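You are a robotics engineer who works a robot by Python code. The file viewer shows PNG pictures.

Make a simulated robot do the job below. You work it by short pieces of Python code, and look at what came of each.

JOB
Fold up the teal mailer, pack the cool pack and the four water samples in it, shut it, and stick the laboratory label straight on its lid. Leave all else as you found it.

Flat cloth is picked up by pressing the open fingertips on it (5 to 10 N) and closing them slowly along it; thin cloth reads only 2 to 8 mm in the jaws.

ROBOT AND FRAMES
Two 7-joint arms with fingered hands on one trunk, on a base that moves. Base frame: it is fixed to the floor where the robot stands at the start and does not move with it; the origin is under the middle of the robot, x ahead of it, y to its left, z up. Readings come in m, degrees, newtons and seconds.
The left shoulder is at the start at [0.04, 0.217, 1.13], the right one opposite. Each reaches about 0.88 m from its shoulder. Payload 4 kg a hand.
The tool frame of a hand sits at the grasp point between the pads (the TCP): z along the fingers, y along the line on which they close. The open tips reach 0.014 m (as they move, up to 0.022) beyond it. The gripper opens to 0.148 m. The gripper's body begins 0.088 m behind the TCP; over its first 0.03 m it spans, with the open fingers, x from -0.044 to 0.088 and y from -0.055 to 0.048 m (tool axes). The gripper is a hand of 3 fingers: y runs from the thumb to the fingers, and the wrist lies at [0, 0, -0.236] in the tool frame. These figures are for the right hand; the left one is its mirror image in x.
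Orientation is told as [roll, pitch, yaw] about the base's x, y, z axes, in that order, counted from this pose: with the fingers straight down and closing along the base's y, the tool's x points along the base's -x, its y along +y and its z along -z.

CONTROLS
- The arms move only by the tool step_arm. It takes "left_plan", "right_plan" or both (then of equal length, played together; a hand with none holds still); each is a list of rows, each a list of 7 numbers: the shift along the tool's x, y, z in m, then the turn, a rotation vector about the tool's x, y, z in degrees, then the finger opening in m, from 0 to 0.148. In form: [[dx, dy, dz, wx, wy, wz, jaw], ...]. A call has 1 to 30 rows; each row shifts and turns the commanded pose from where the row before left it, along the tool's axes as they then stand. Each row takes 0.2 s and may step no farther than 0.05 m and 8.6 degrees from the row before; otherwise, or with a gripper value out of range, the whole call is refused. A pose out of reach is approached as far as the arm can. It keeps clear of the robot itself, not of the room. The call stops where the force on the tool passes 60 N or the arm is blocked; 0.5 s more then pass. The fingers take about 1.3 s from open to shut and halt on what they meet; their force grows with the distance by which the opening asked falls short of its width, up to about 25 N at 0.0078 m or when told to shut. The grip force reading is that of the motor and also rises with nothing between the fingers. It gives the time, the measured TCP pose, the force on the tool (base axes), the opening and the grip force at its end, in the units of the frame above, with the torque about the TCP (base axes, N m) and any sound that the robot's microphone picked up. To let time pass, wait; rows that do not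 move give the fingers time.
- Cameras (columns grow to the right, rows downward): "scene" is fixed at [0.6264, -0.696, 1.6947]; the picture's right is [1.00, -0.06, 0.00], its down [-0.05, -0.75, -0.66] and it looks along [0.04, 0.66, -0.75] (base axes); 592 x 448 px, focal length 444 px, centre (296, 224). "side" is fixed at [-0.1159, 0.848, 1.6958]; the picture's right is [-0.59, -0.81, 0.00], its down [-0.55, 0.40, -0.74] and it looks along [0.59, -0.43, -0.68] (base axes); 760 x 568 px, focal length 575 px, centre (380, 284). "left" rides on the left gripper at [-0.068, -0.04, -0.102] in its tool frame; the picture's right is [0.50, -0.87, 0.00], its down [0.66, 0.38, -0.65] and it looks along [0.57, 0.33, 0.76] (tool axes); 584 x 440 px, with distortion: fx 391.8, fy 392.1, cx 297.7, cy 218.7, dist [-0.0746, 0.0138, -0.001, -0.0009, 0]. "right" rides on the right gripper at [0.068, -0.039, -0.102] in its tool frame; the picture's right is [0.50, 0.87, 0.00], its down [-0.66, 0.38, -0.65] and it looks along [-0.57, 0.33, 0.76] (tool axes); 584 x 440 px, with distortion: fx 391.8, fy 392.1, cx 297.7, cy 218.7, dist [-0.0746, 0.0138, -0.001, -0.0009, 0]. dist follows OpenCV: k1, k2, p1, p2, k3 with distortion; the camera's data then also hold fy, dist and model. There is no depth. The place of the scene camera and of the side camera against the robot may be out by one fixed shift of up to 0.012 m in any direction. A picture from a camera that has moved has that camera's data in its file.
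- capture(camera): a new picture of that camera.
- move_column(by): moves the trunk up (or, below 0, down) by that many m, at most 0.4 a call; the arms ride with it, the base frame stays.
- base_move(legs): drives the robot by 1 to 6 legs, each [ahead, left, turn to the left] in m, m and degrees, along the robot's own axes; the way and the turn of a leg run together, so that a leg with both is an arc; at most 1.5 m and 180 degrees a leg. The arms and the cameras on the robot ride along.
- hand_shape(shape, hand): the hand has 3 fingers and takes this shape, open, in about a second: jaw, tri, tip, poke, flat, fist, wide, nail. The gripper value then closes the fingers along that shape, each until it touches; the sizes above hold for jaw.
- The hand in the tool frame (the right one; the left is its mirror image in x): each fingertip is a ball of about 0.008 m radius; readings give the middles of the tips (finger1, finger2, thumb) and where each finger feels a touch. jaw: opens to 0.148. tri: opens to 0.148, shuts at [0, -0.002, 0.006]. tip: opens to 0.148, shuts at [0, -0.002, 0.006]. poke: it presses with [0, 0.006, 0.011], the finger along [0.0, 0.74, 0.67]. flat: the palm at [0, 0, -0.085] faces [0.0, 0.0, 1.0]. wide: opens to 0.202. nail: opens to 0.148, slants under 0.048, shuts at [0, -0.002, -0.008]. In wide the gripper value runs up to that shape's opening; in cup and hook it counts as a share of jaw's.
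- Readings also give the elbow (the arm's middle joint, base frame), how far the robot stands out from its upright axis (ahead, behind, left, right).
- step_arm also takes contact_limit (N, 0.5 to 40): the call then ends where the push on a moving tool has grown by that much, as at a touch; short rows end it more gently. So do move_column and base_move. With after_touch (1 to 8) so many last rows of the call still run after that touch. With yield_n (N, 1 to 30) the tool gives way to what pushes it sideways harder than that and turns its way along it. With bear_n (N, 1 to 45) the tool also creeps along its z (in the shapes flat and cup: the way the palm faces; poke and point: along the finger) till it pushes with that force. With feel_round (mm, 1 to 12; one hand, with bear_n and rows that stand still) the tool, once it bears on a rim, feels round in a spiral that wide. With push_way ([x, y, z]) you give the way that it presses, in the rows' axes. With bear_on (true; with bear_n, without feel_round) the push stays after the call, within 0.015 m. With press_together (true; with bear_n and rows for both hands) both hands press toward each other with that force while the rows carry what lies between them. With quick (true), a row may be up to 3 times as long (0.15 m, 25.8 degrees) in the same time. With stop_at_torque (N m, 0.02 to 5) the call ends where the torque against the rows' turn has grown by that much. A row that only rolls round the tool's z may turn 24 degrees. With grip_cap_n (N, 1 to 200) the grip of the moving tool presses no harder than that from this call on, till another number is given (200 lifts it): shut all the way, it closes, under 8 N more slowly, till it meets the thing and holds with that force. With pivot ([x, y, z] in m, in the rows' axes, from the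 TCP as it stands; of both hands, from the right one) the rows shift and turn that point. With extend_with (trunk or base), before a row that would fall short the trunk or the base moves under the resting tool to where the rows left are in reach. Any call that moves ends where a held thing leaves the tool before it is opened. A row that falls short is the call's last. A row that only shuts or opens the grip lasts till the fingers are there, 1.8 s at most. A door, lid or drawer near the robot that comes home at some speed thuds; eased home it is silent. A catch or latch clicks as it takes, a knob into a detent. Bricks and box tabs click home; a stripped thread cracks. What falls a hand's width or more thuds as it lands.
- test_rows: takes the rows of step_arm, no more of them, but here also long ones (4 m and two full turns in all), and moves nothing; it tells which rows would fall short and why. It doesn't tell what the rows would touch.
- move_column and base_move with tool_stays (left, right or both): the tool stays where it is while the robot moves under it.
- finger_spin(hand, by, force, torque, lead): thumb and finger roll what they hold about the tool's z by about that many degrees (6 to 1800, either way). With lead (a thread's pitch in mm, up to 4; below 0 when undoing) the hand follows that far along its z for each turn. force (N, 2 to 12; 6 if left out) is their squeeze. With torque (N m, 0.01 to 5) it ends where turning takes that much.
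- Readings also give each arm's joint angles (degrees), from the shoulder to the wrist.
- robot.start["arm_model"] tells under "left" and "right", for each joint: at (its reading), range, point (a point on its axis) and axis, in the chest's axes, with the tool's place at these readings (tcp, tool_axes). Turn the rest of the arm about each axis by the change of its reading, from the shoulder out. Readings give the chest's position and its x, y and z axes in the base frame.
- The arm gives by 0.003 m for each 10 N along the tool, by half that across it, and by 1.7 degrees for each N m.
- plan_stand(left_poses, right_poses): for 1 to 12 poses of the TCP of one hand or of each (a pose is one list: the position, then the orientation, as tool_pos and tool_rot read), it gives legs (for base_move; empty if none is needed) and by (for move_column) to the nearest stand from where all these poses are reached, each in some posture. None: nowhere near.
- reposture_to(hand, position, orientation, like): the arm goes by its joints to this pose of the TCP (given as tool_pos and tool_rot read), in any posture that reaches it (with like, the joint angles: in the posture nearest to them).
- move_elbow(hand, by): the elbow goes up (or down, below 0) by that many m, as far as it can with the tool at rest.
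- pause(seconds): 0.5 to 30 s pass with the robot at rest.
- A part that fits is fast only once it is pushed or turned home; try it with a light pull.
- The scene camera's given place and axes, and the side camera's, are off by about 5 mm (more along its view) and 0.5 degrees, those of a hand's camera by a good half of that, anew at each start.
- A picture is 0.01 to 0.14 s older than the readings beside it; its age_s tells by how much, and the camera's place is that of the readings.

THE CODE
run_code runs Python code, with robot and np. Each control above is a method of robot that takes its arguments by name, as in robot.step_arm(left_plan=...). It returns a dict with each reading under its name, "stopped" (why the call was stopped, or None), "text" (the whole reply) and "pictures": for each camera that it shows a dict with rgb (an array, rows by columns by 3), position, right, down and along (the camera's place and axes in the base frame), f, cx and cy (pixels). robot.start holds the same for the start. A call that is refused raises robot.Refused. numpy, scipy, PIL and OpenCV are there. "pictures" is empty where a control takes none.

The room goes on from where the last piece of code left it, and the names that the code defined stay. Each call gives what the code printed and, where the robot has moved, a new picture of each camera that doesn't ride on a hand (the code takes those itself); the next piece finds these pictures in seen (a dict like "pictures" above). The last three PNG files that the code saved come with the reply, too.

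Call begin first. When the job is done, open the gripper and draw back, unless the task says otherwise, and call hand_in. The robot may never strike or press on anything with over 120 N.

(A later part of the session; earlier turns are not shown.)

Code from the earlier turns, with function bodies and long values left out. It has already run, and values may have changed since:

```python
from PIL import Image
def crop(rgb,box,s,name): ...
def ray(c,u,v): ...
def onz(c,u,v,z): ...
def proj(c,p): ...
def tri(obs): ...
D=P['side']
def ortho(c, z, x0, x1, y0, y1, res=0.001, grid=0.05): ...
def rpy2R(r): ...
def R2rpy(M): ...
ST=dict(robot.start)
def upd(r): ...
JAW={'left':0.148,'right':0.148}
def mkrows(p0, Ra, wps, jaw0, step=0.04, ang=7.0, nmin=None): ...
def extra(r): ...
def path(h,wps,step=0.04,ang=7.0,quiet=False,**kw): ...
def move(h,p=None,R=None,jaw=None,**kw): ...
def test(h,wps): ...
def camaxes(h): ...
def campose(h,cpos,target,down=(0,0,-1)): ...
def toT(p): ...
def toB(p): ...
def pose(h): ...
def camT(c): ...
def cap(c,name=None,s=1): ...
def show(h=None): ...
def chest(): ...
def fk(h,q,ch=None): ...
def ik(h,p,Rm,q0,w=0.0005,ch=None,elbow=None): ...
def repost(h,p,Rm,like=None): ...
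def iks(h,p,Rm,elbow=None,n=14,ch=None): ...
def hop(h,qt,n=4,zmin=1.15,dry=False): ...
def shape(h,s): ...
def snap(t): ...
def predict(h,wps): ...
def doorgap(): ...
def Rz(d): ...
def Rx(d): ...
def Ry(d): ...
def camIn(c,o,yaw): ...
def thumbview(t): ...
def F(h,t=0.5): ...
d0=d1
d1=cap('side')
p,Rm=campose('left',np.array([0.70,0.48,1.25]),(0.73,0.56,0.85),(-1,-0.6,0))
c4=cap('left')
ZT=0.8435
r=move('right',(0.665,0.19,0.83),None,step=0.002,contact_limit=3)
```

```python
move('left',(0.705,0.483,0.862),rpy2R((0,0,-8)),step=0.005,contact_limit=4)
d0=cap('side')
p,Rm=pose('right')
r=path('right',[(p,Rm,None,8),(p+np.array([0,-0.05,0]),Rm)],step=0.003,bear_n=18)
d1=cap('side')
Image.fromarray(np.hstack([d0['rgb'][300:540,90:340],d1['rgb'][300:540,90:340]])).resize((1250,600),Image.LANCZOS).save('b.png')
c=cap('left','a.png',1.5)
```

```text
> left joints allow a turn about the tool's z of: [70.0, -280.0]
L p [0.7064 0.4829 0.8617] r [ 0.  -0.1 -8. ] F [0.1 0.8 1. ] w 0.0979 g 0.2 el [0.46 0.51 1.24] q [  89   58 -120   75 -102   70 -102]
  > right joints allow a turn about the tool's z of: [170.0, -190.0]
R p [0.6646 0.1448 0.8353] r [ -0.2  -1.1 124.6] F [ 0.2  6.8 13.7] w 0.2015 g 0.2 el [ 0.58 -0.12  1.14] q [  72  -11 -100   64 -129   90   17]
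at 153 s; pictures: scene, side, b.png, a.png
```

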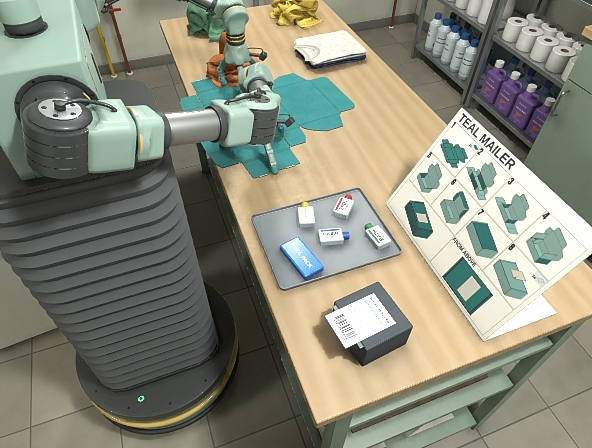

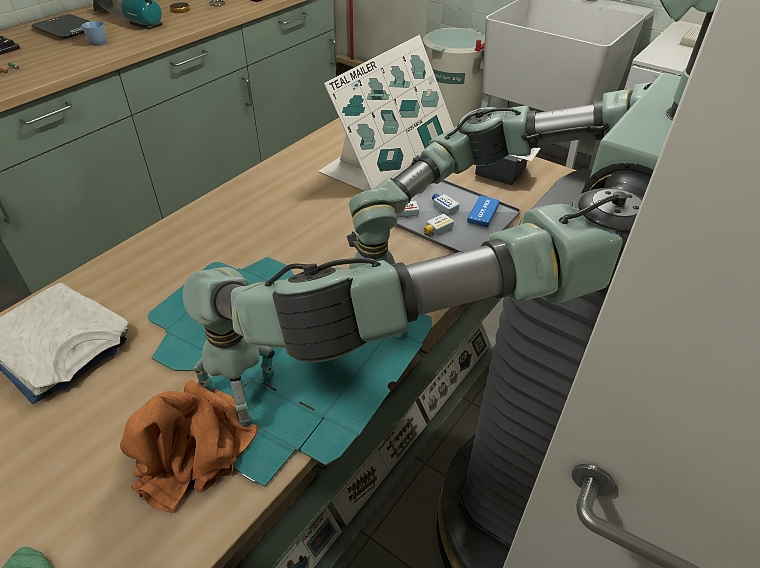

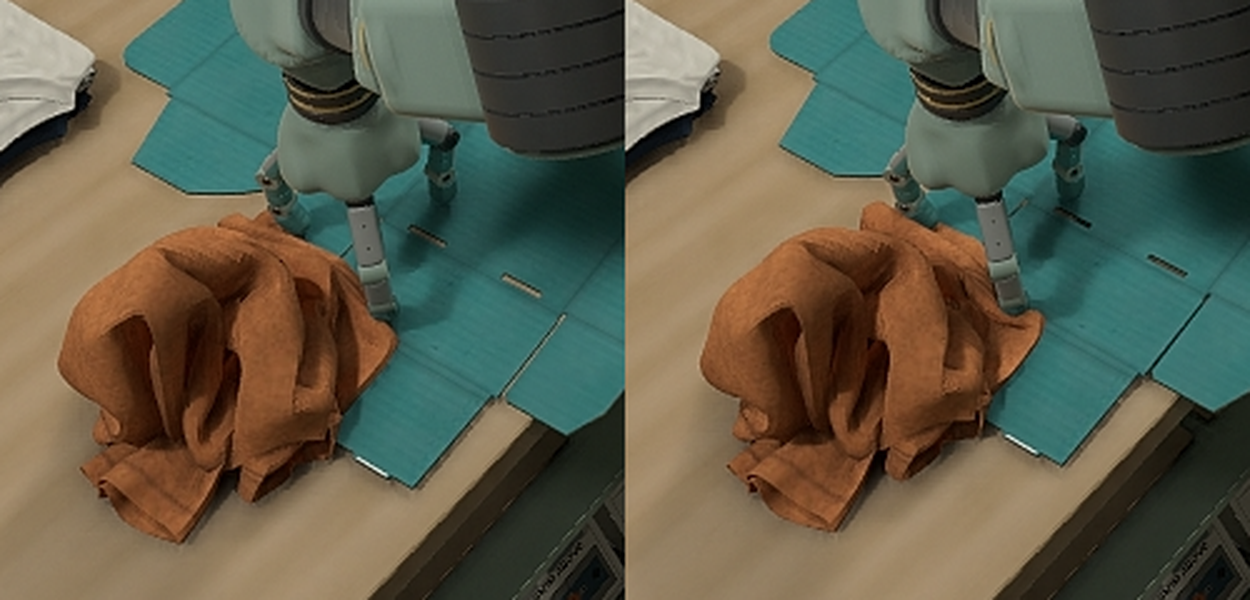

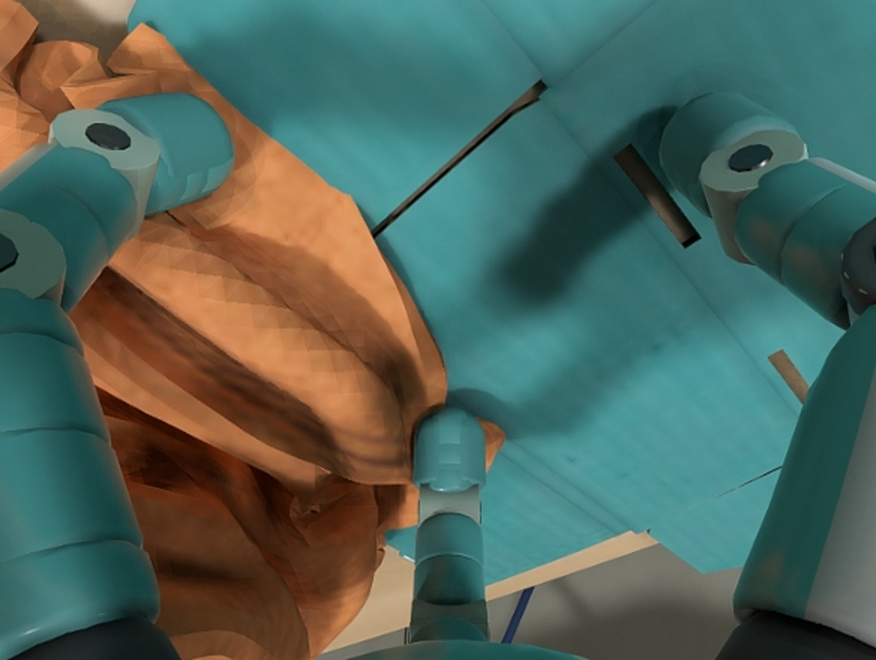

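```python
move('left',(0.705,0.53,0.862),rpy2R((0,0,-8)),step=0.005,contact_limit=8);print(doorgap())
d2=cap('side')
Image.fromarray(np.hstack([D['rgb'][300:540,90:340],d2['rgb'][300:540,90:340]])).resize((1250,600),Image.LANCZOS).save('b.png')
c=cap('left','a.png',1.5)
```

```text
> left joints allow a turn about the tool's z of: [50.0, -290.0]
L p [0.7044 0.5335 0.8631] r [ 0.4 -0.2 -8.3] F [-0.4 -0.4  1. ] w 0.0995 g 0.1 el [0.46 0.51 1.23] q [  87   59 -119   65  -98   72 -114]
0.122
at 157 s; pictures: scene, side, b.png, a.png
```

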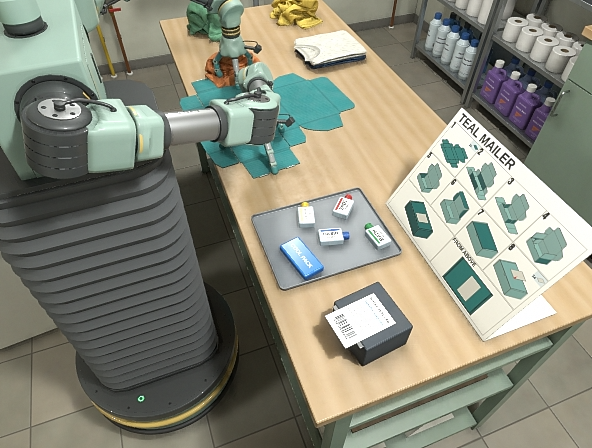

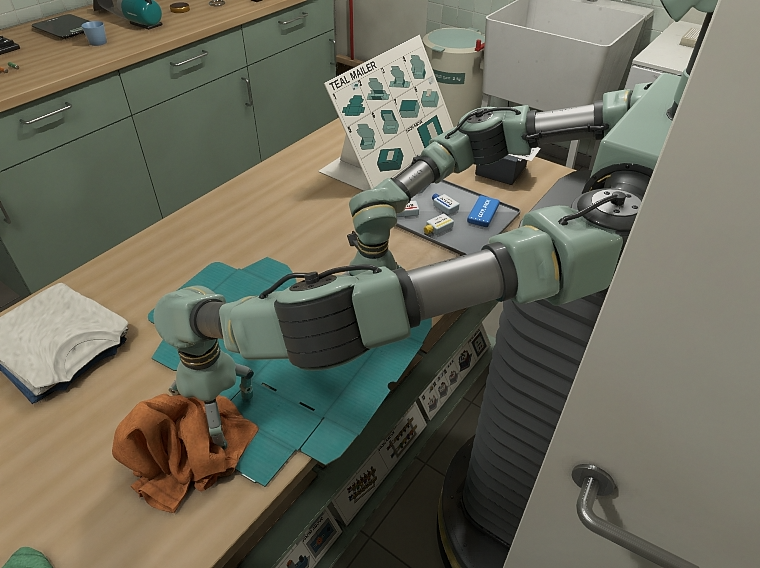

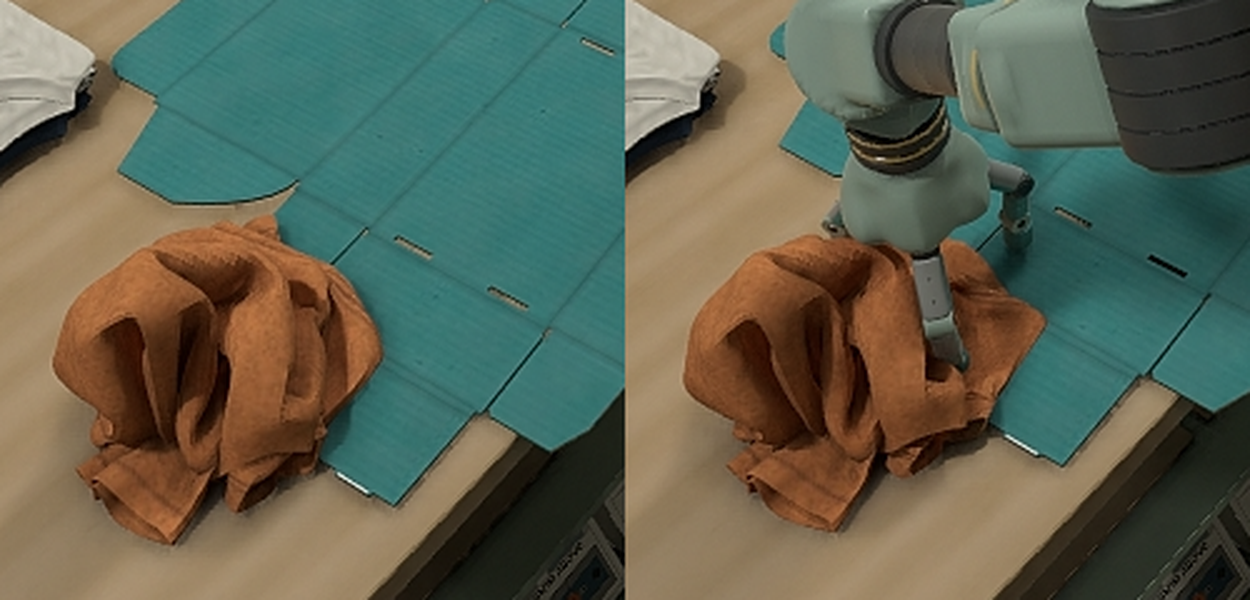

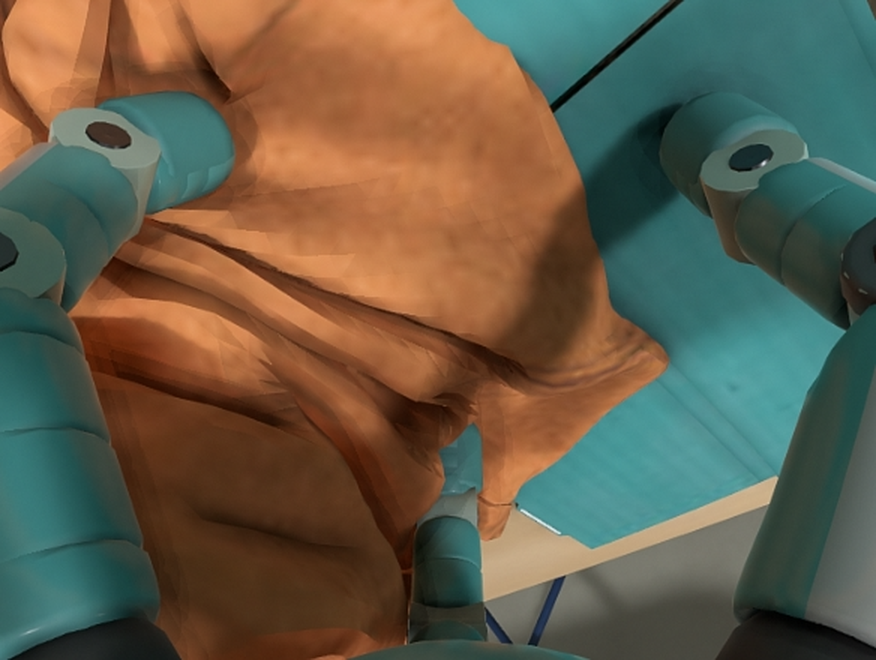

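```python
p,Rm=pose('right')
r=path('right',[(p,Rm,None,6),(p+np.array([0,-0.04,0]),Rm)],step=0.003,bear_n=20)
d2=cap('side')
Image.fromarray(np.hstack([D['rgb'][300:540,90:340],d2['rgb'][300:540,90:340]])).resize((1250,600),Image.LANCZOS).save('b.png')
c=cap('left','a.png',1.5)
```

```text
> right joints allow a turn about the tool's z of: [170.0, -200.0]
R p [0.6651 0.1077 0.8365] r [ -0.4  -0.8 124.9] F [-0.5 12.1 20.4] w 0.2012 g 0.0 el [ 0.59 -0.16  1.15] q [  73   -5 -101   72 -130   90   19]
at 161 s; pictures: scene, side, b.png, a.png
```

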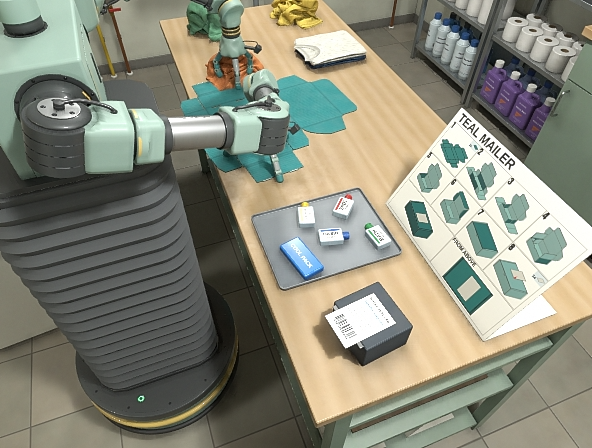

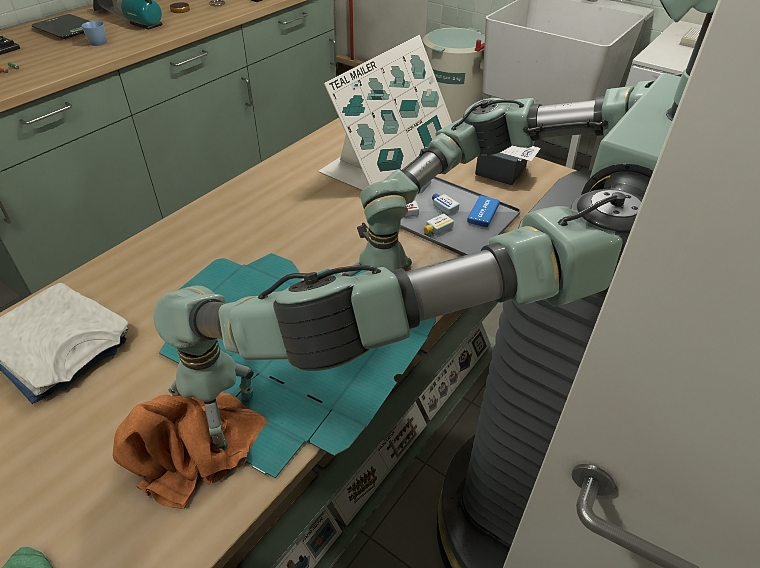

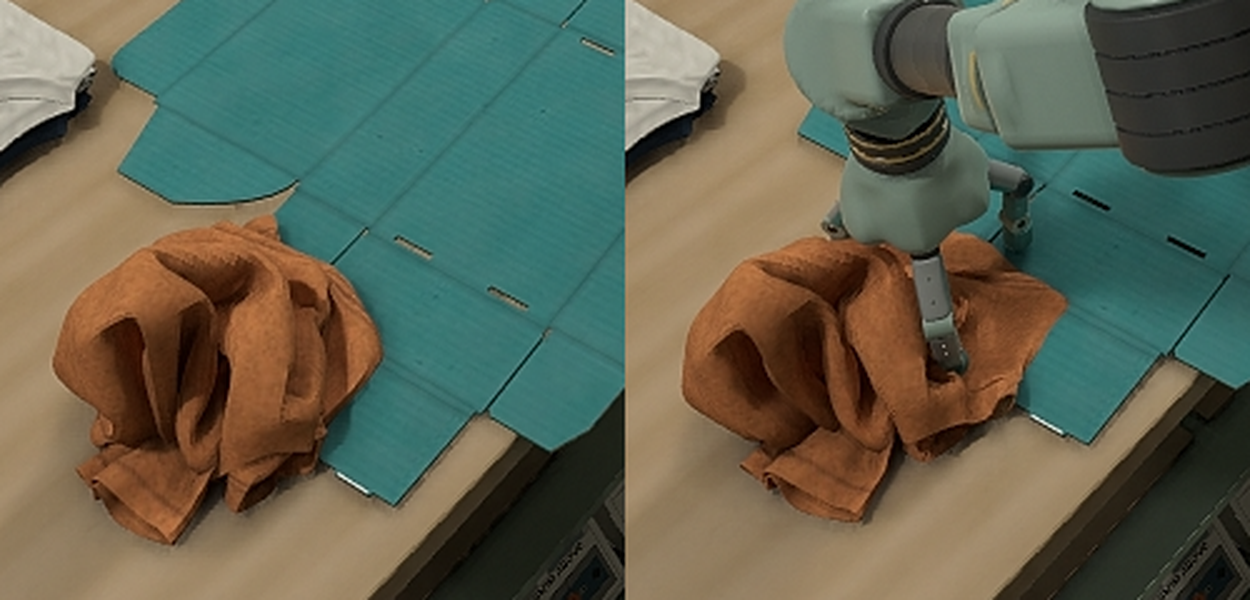

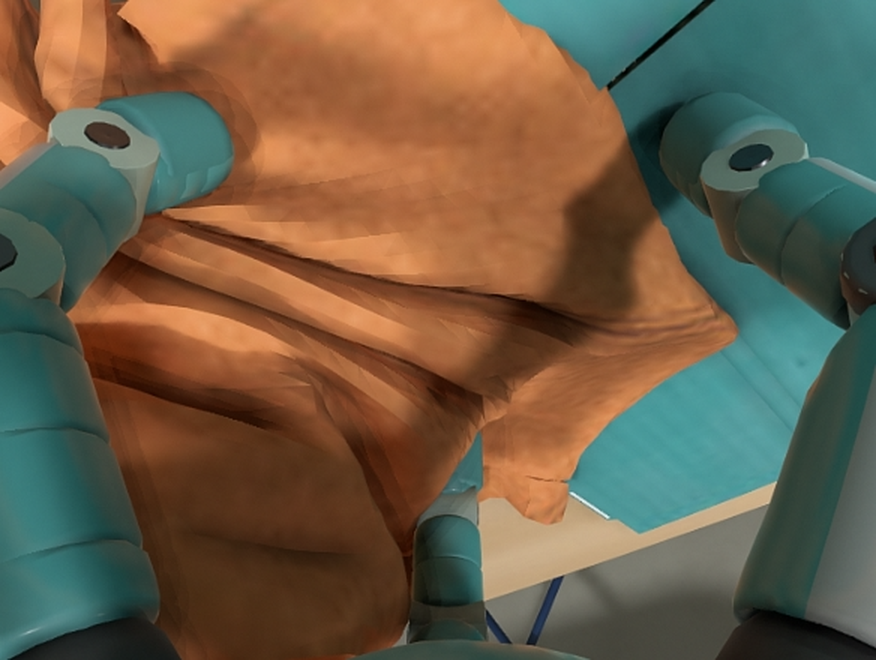

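```python
move('left',(0.705,0.545,0.866),rpy2R((-7,0,-8)),step=0.005,contact_limit=8)
r=move('left',(0.705,0.545,0.855),None,step=0.002,contact_limit=7);print(r.get('left_touch'),F('left'))
move('right',(0.665,0.11,0.87),rpy2R((0,0,125)),quiet=True)
move('right',(0.665,0.175,0.86),rpy2R((0,0,125)),quiet=True)
r=move('right',(0.665,0.175,0.83),None,step=0.002,contact_limit=3,quiet=True);print(r.get('right_touch'))
p,Rm=pose('right')
r=path('right',[(p,Rm,None,10),(p+np.array([0,-0.05,0]),Rm)],step=0.003,bear_n=20)
print(r.get('right_touch'))
d2=cap('side')
Image.fromarray(np.hstack([D['rgb'][300:540,90:340],d2['rgb'][300:540,90:340]])).resize((1250,600),Image.LANCZOS).save('b.png')
c=cap('left','a.png',1.5)
```

```text
> left joints allow a turn about the tool's z of: [40.0, -300.0]
L p [0.7054 0.5454 0.8646] r [-6.9  0.2 -8.2] F [-0.  -2.7  0.8] w 0.1005 g 0.0 el [0.46 0.51 1.22] q [  84   57 -116   53  -88   78 -131]
  > left joints allow a turn about the tool's z of: [40.0, -300.0] | stopped in row 5 (left hand): the force on the tool changed by as much as was asked; the commanded pose now lies on the row's line, as far along as the tool got
STOPPED stopped in row 5 (left hand): the force on the tool changed by as much as was asked; the commanded pose now lies on the row's line, as far along as the tool got
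L p [0.7069 0.5449 0.862 ] r [-6.8  0.4 -8.2] F [-1.2 -2.6  3.2] w 0.1006 g 0.1 el [0.46 0.51 1.22] q [  83   57 -115   52  -88   77 -131]
None [-2.36 -2.07  3.5 ]
STOPPED stopped in row 14 (right hand): the force on the tool changed by as much as was asked; the commanded pose now lies on the row's line, as far along as the tool got
[[0.0947, 0.0546, -0.0045], [-0.0942, 0.0535, -0.0036], None]
  > right joints allow a turn about the tool's z of: [170.0, -190.0]
R p [0.6638 0.1341 0.8366] r [  0.4   0.3 125.2] F [-0.6 12.9 22. ] w 0.2004 g 0.1 el [ 0.58 -0.13  1.15] q [  74  -10 -102   66 -127   90   17]
[[0.0924, 0.0542, -0.0052], [-0.0951, 0.0548, -0.006], [-0.0001, -0.1081, -0.0061]]
at 176 s; pictures: scene, side, b.png, a.png
```

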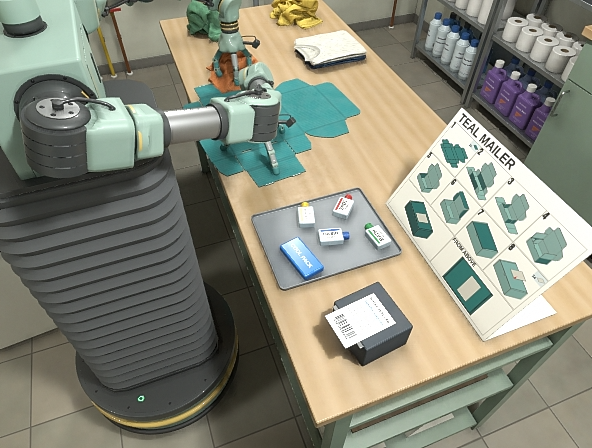

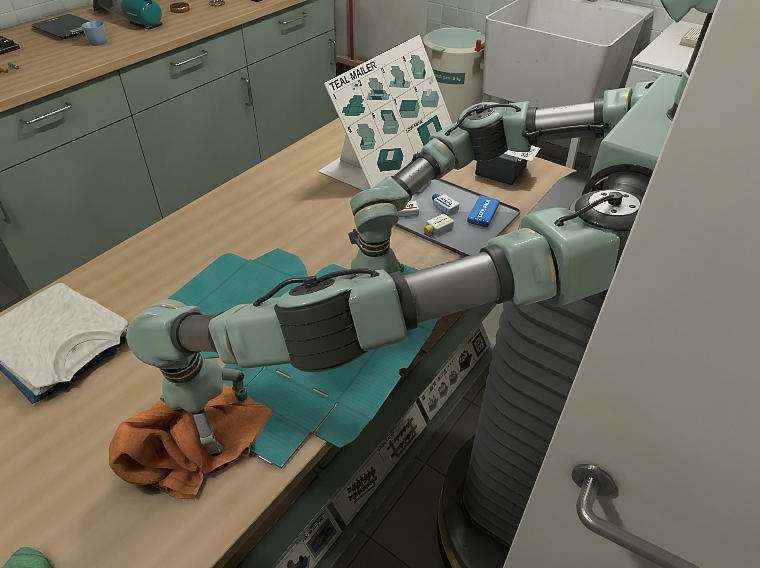

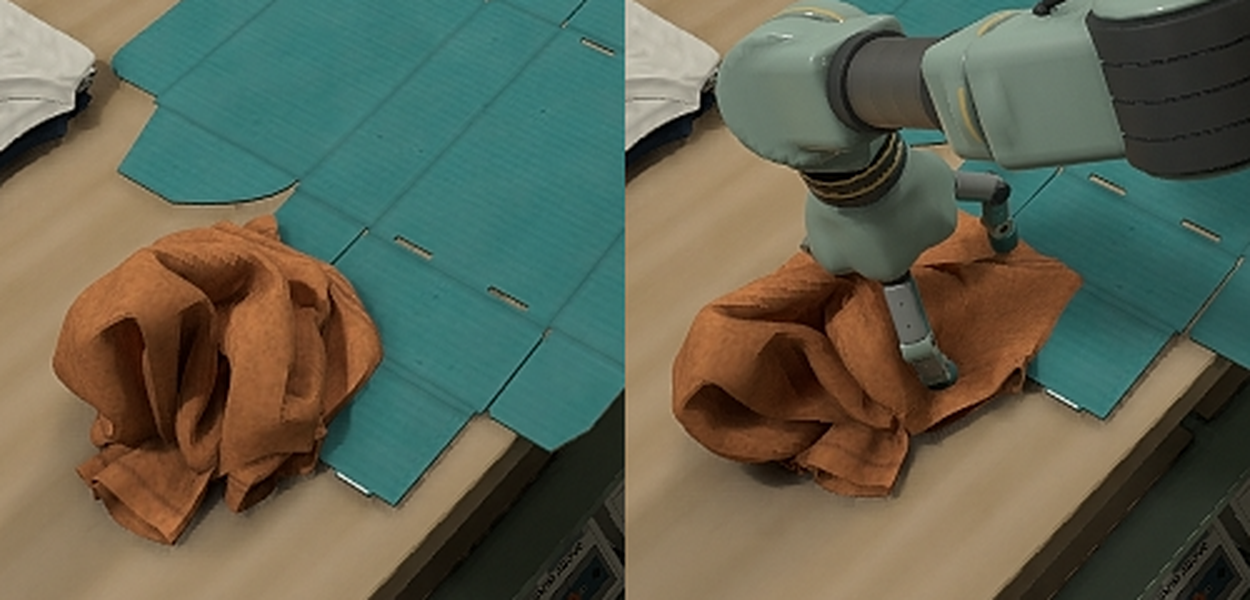

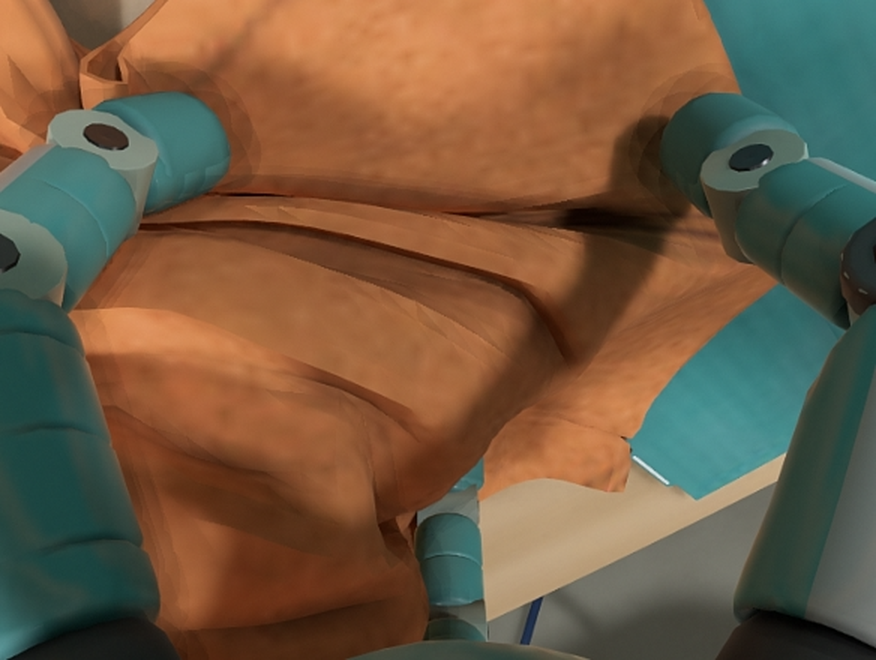

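```python
move('left',(0.70,0.52,0.93),rpy2R((-3,0,-8)),step=0.01,quiet=True)
move('left',(0.70,0.47,1.05),rpy2R((0,0,0)),0.148,quiet=True)
p,Rm=campose('left',np.array([0.76,0.42,1.27]),(0.72,0.52,0.85),(-1,0,0))
print(R2rpy(Rm),predict('left',[(p,Rm)]))
move('left',p,Rm);print(doorgap())
c5=cap('left')
Image.fromarray(ortho(c5,ZT,0.5,1.0,0.25,0.85,0.0006,0.05)).save('b.png')
```

```text
[ -5.9006 -37.1808  27.6564] [(array([ 114.,   71., -107.,  109., -138.,   87.,  -48.]), np.float64(0.0), np.float64(0.0), array([0.38, 0.55, 1.31]))]
  > left joints allow a turn about the tool's z of: [130.0, -230.0]
L p [0.7532 0.45   1.1459] r [ -5.8 -37.1  27.7] F [-0.8  0.2  0.3] w 0.148 g 0.0 el [0.38 0.55 1.32] q [ 120   70 -112  110 -136   86  -46]
0.091
at 182 s; pictures: scene, side, b.png
```

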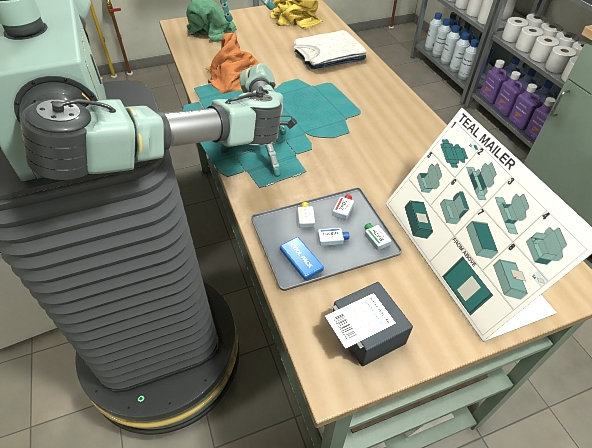

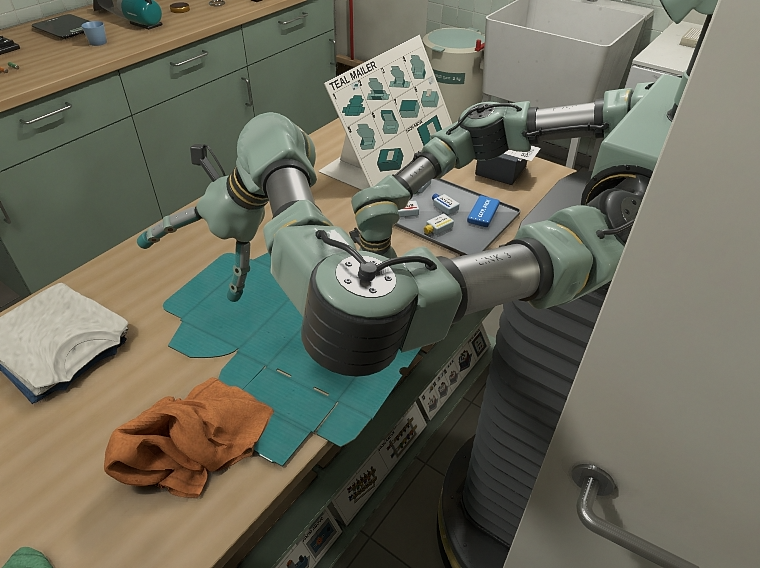

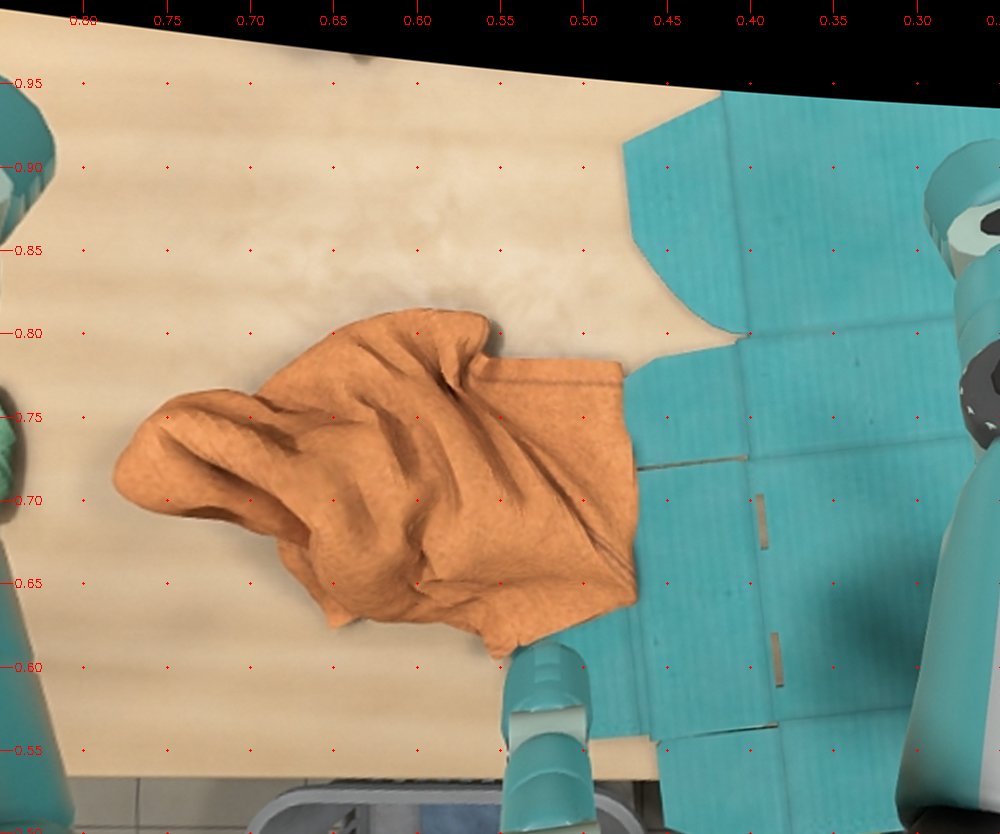

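```python
move('left',(0.70,0.48,1.0),rpy2R((0,0,0)),0.06,quiet=True)
move('left',(0.69,0.515,0.885),rpy2R((0,0,0)),0.06,quiet=True);print(doorgap())
r=move('left',(0.69,0.515,0.85),None,step=0.002,contact_limit=3);print(r.get('left_touch'))
rows=[[0,0,0,0,0,0,0.06]]*4+[[0,0,0,0,0,0,float(j)] for j in np.linspace(0.055,0,12)]+[[0,0,0,0,0,0,0]]*2
r=upd(robot.step_arm(left_plan=rows,bear_n=7));JAW['left']=0;print(extra(r));show('left')
p,Rm=pose('left')
move('left',p+np.array([0,0.01,0.04]),None,step=0.008)
c=cap('left','a.png',1.5)
```

```text
0.114
  > left joints allow a turn about the tool's z of: [70.0, -270.0] | stopped in row 15 (left hand): the force on the tool changed by as much as was asked; the commanded pose now lies on the row's line, as far along as the tool got
STOPPED stopped in row 15 (left hand): the force on the tool changed by as much as was asked; the commanded pose now lies on the row's line, as far along as the tool got
L p [0.6914 0.5119 0.8622] r [-0.1 -0.1  0.4] F [0.4 0.4 3.9] w 0.0595 g 0.0 el [0.44 0.53 1.23] q [  88   62 -118   73 -102   71  -99]
None
left joints allow a turn about the tool's z of: [70.0, -270.0]
L p [0.69   0.5133 0.8578] r [-0.2 -0.2  0.4] F [-1.8 -1.2  7.4] w 0.0201 g 24.6 el [0.44 0.52 1.23] q [  87   61 -118   73 -101   70  -99]
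  > left joints allow a turn about the tool's z of: [70.0, -280.0]
L p [0.6901 0.5217 0.8931] r [-0.1 -0.1  0.4] F [-0.4 -3.9 -1.6] w 0.0198 g 24.9 el [0.43 0.53 1.25] q [  92   64 -118   75 -103   76 -101]
at 198 s; pictures: scene, side, a.png
```

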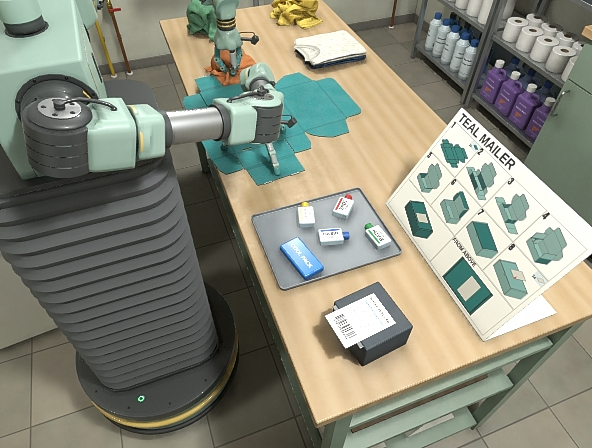

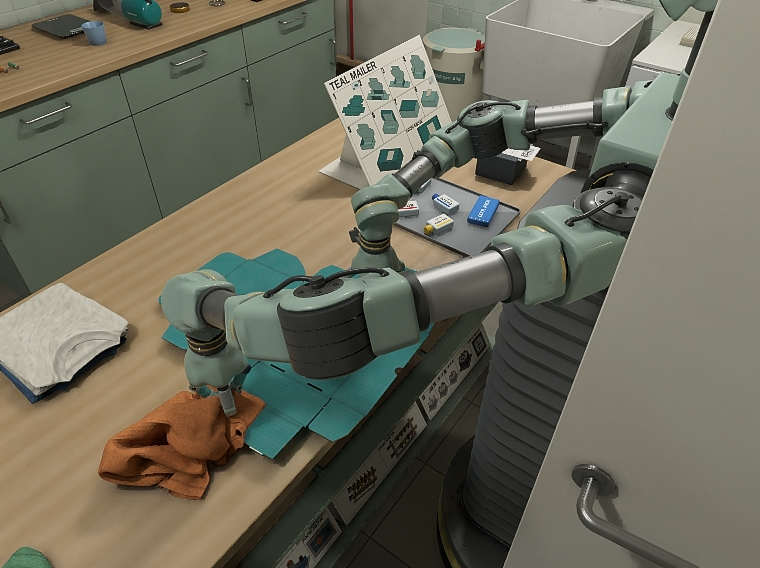

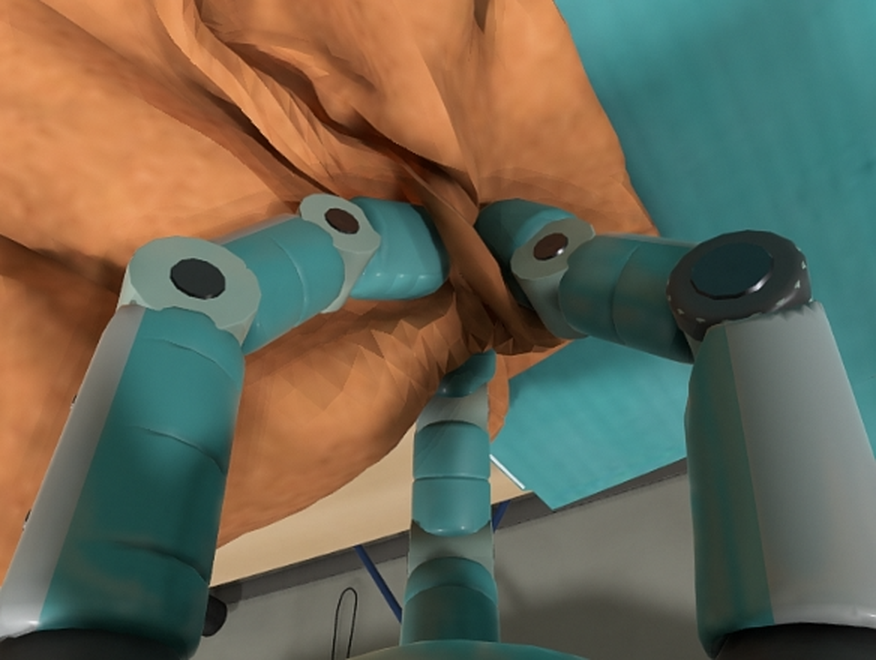

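```python
d2=cap('side')
crop(d2['rgb'],(90,300,380,520),4,'a.png')
s2=cap('scene');crop(s2['rgb'],(170,20,380,200),5,'b.png')
c=cap('right','c.png',2)
print(F('left'),F('right'),ST.get('left_touch'))
```

```text
[ 0.18 -3.   -1.8 ] [-0.11  1.61  6.8 ] [[-0.0954, 0.0543, -0.0065], [0.0952, 0.0538, -0.0049], [0.0009, -0.1082, -0.0071]]
at 199 s; pictures: scene, side, a.png, b.png, c.png
```

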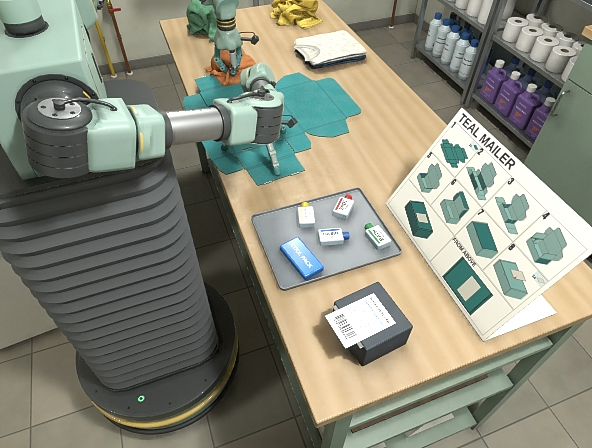

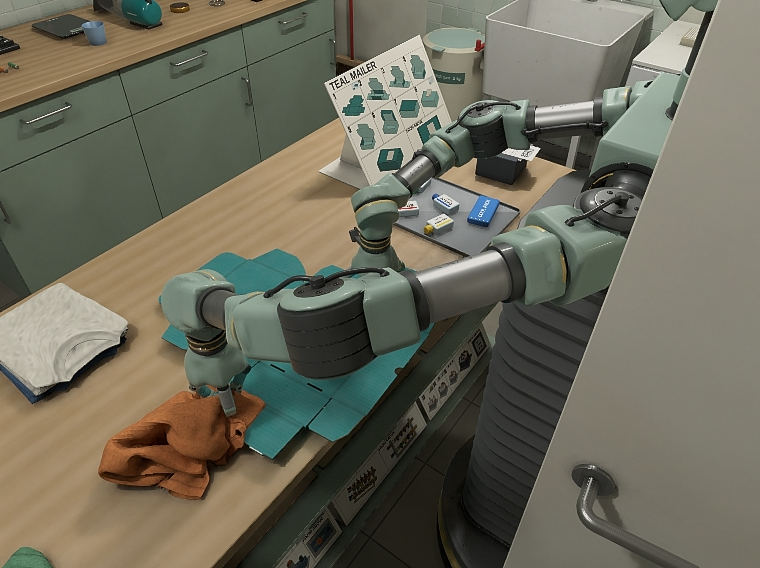

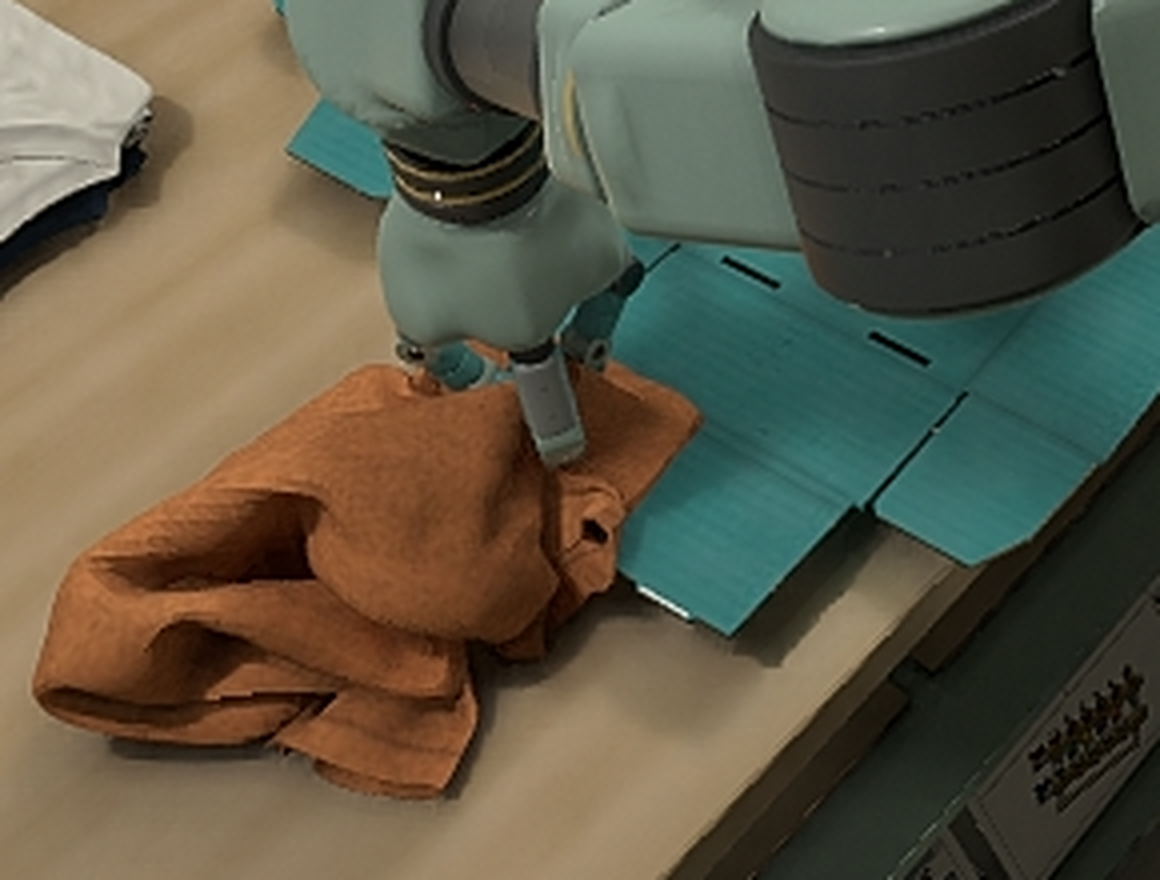

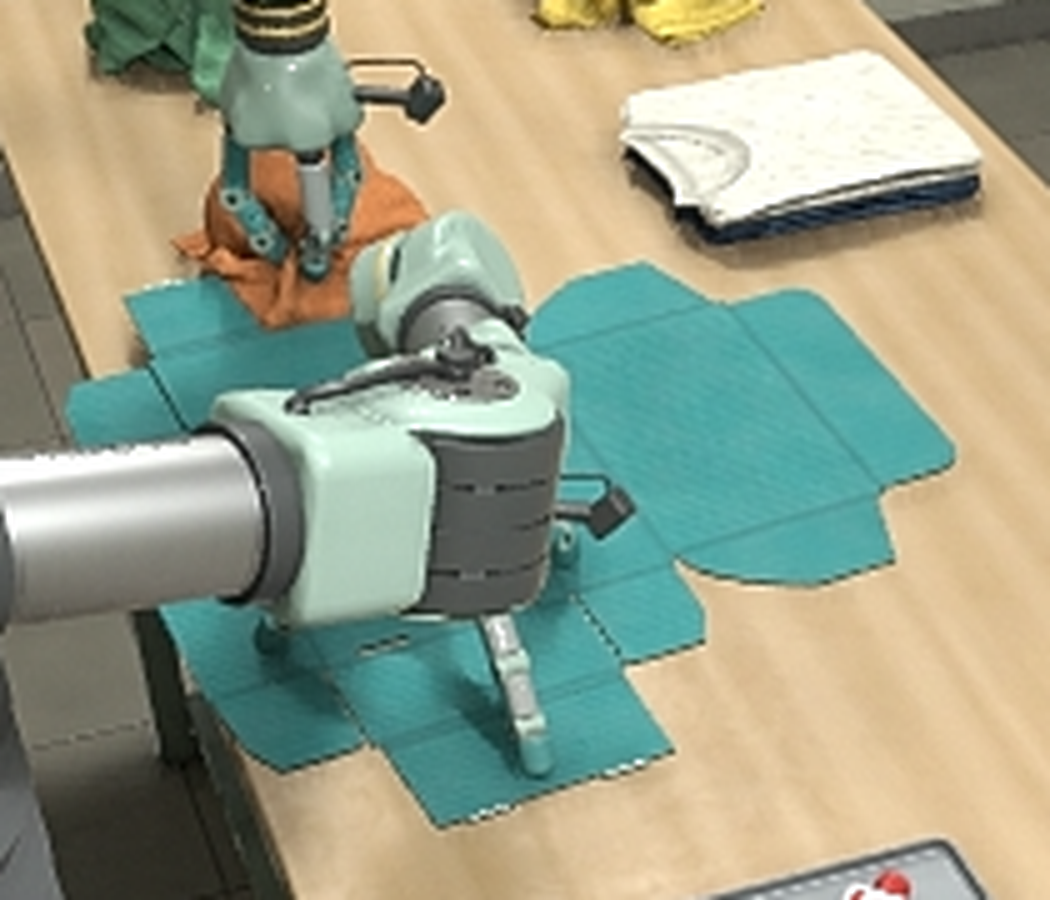

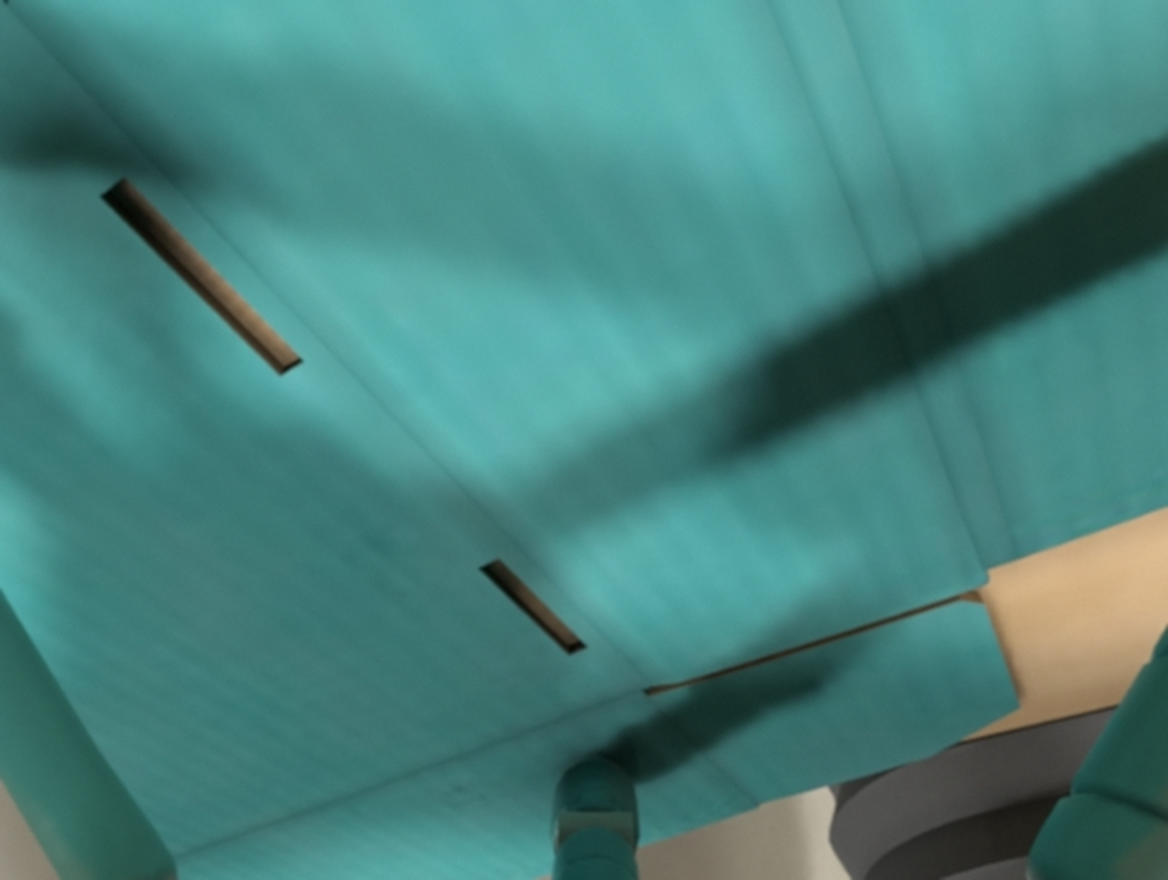

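```python
p,Rm=pose('right')
r=upd(robot.step_arm(right_plan=[[0,0,0,0,0,0,0.2]]*8,bear_n=22,bear_on=True));print(extra(r));show('right')
for i in range(4):
    p,Rm=pose('left')
    r=move('left',p+np.array([0,0.012,-0.002]),None,step=0.004,contact_limit=8,quiet=True);print(pose('left')[0],F('left'),ST['left_gripper_width'])
    if r['stopped']:break
c=cap('left','a.png',1.5)
d2=cap('side')
crop(d2['rgb'],(70,300,380,520),3.5,'b.png')
```

```text
right joints allow a turn about the tool's z of: [170.0, -190.0]
R p [0.6654 0.1319 0.8375] r [  0.3  -0.5 125.1] F [-1.6 -1.8 23.4] w 0.2001 g 0.0 el [ 0.58 -0.13  1.15] q [  74  -10 -102   66 -127   89   17]
[0.6899 0.531  0.8936] [-0.38 -8.6  -3.6 ] 0.0185
[0.6897 0.5397 0.8925] [ -0.81 -14.46  -2.9 ] 0.0172
[0.69   0.5532 0.8874] [ -1.   -14.71  -2.4 ] 0.0168
[0.6909 0.5623 0.8873] [ -1.28 -14.3   -2.8 ] 0.0164
at 209 s; pictures: scene, side, a.png, b.png
```

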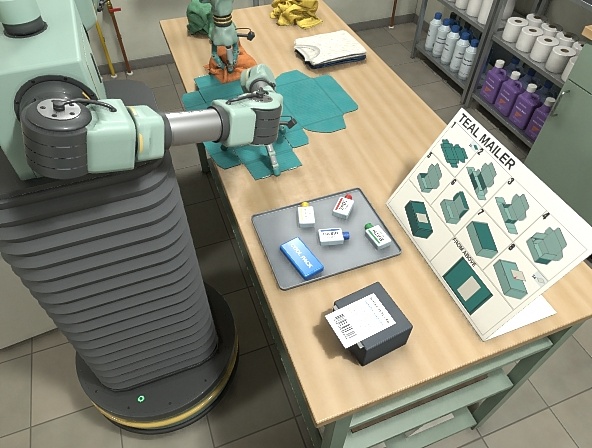

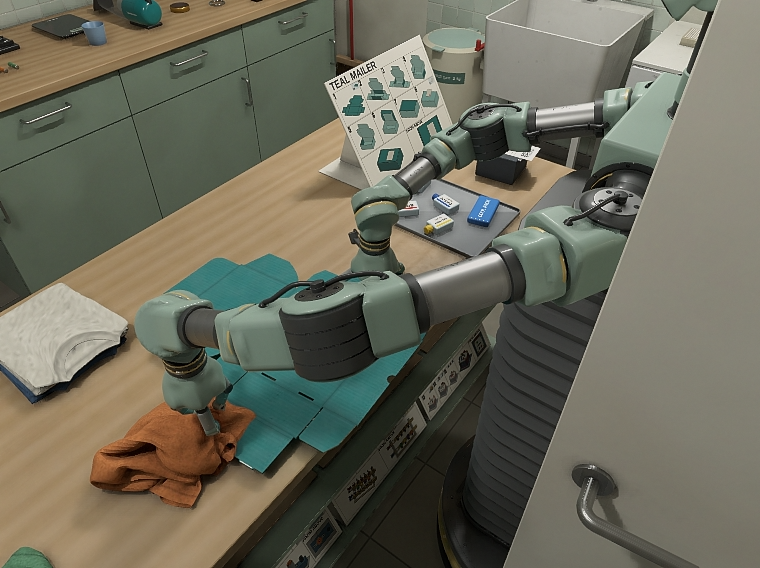

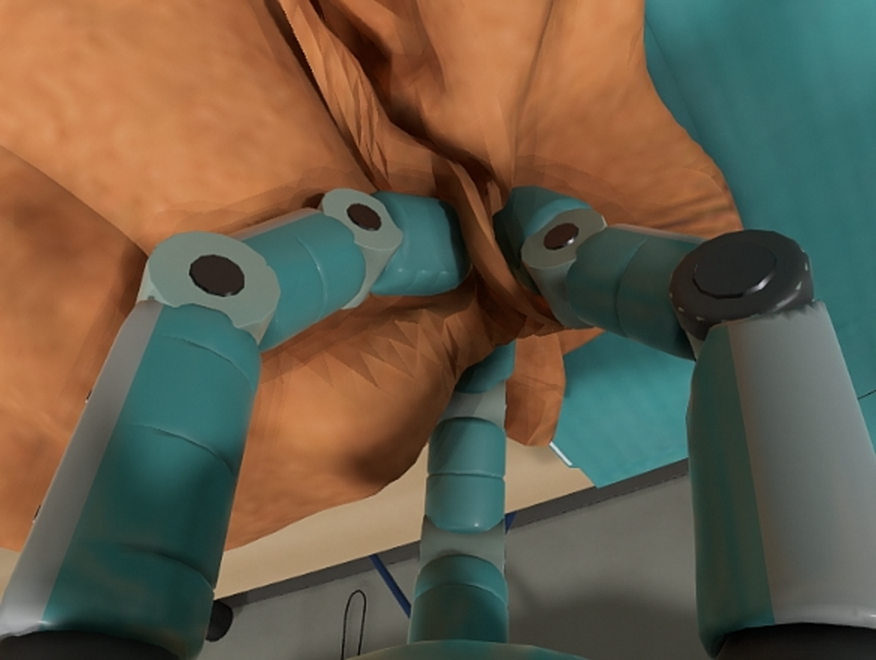

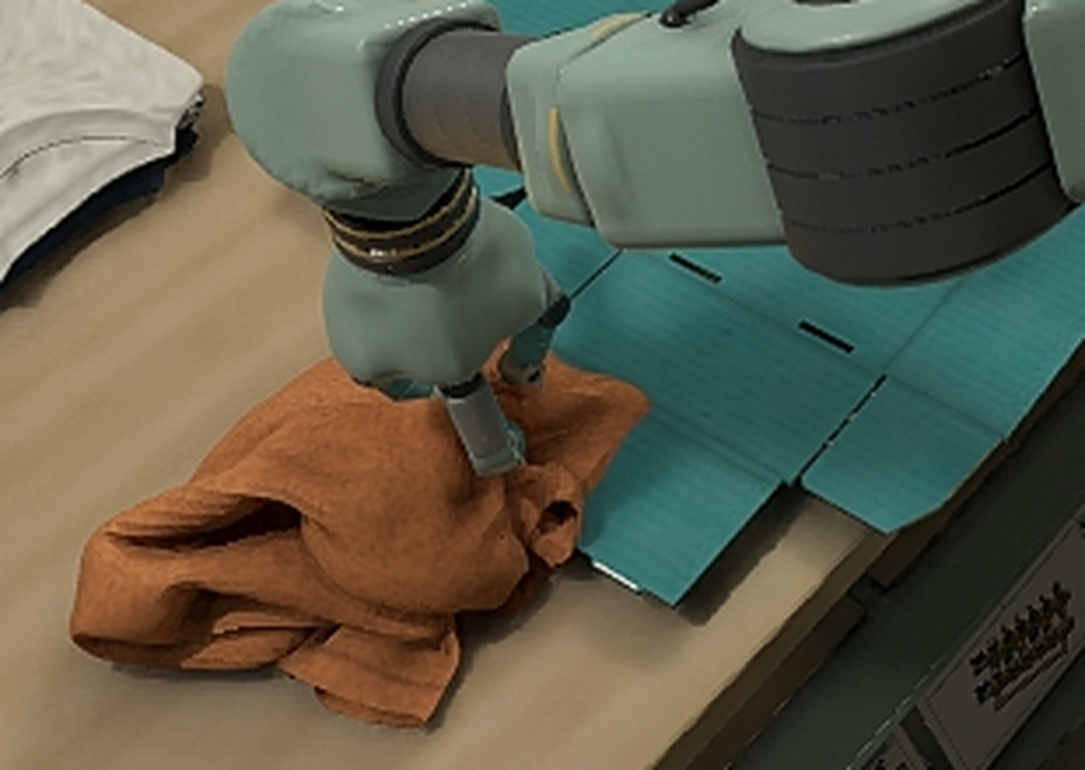

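```python
p,Rm=pose('left')
move('left',p+np.array([0,-0.012,0.0]),None,step=0.004,quiet=True);print(F('left'))
p,Rm=pose('left')
move('left',None,None,0.03,quiet=True);print(F('left'))
c=cap('left','a.png',1.5)
move('left',None,None,0.05,quiet=True);print(F('left'))
move('left',p+np.array([0,-0.01,0.1]),None,step=0.01,quiet=True);print(F('left'))
d2=cap('side')
crop(d2['rgb'],(70,300,380,520),3.5,'b.png')
```

```text
[-0.61 -6.74 -1.7 ]
[ 0.   -0.32 -0.6 ]
[ 0.63  0.   -0.2 ]
[-0.15 -0.48  0.3 ]
at 218 s; pictures: scene, side, a.png, b.png
```

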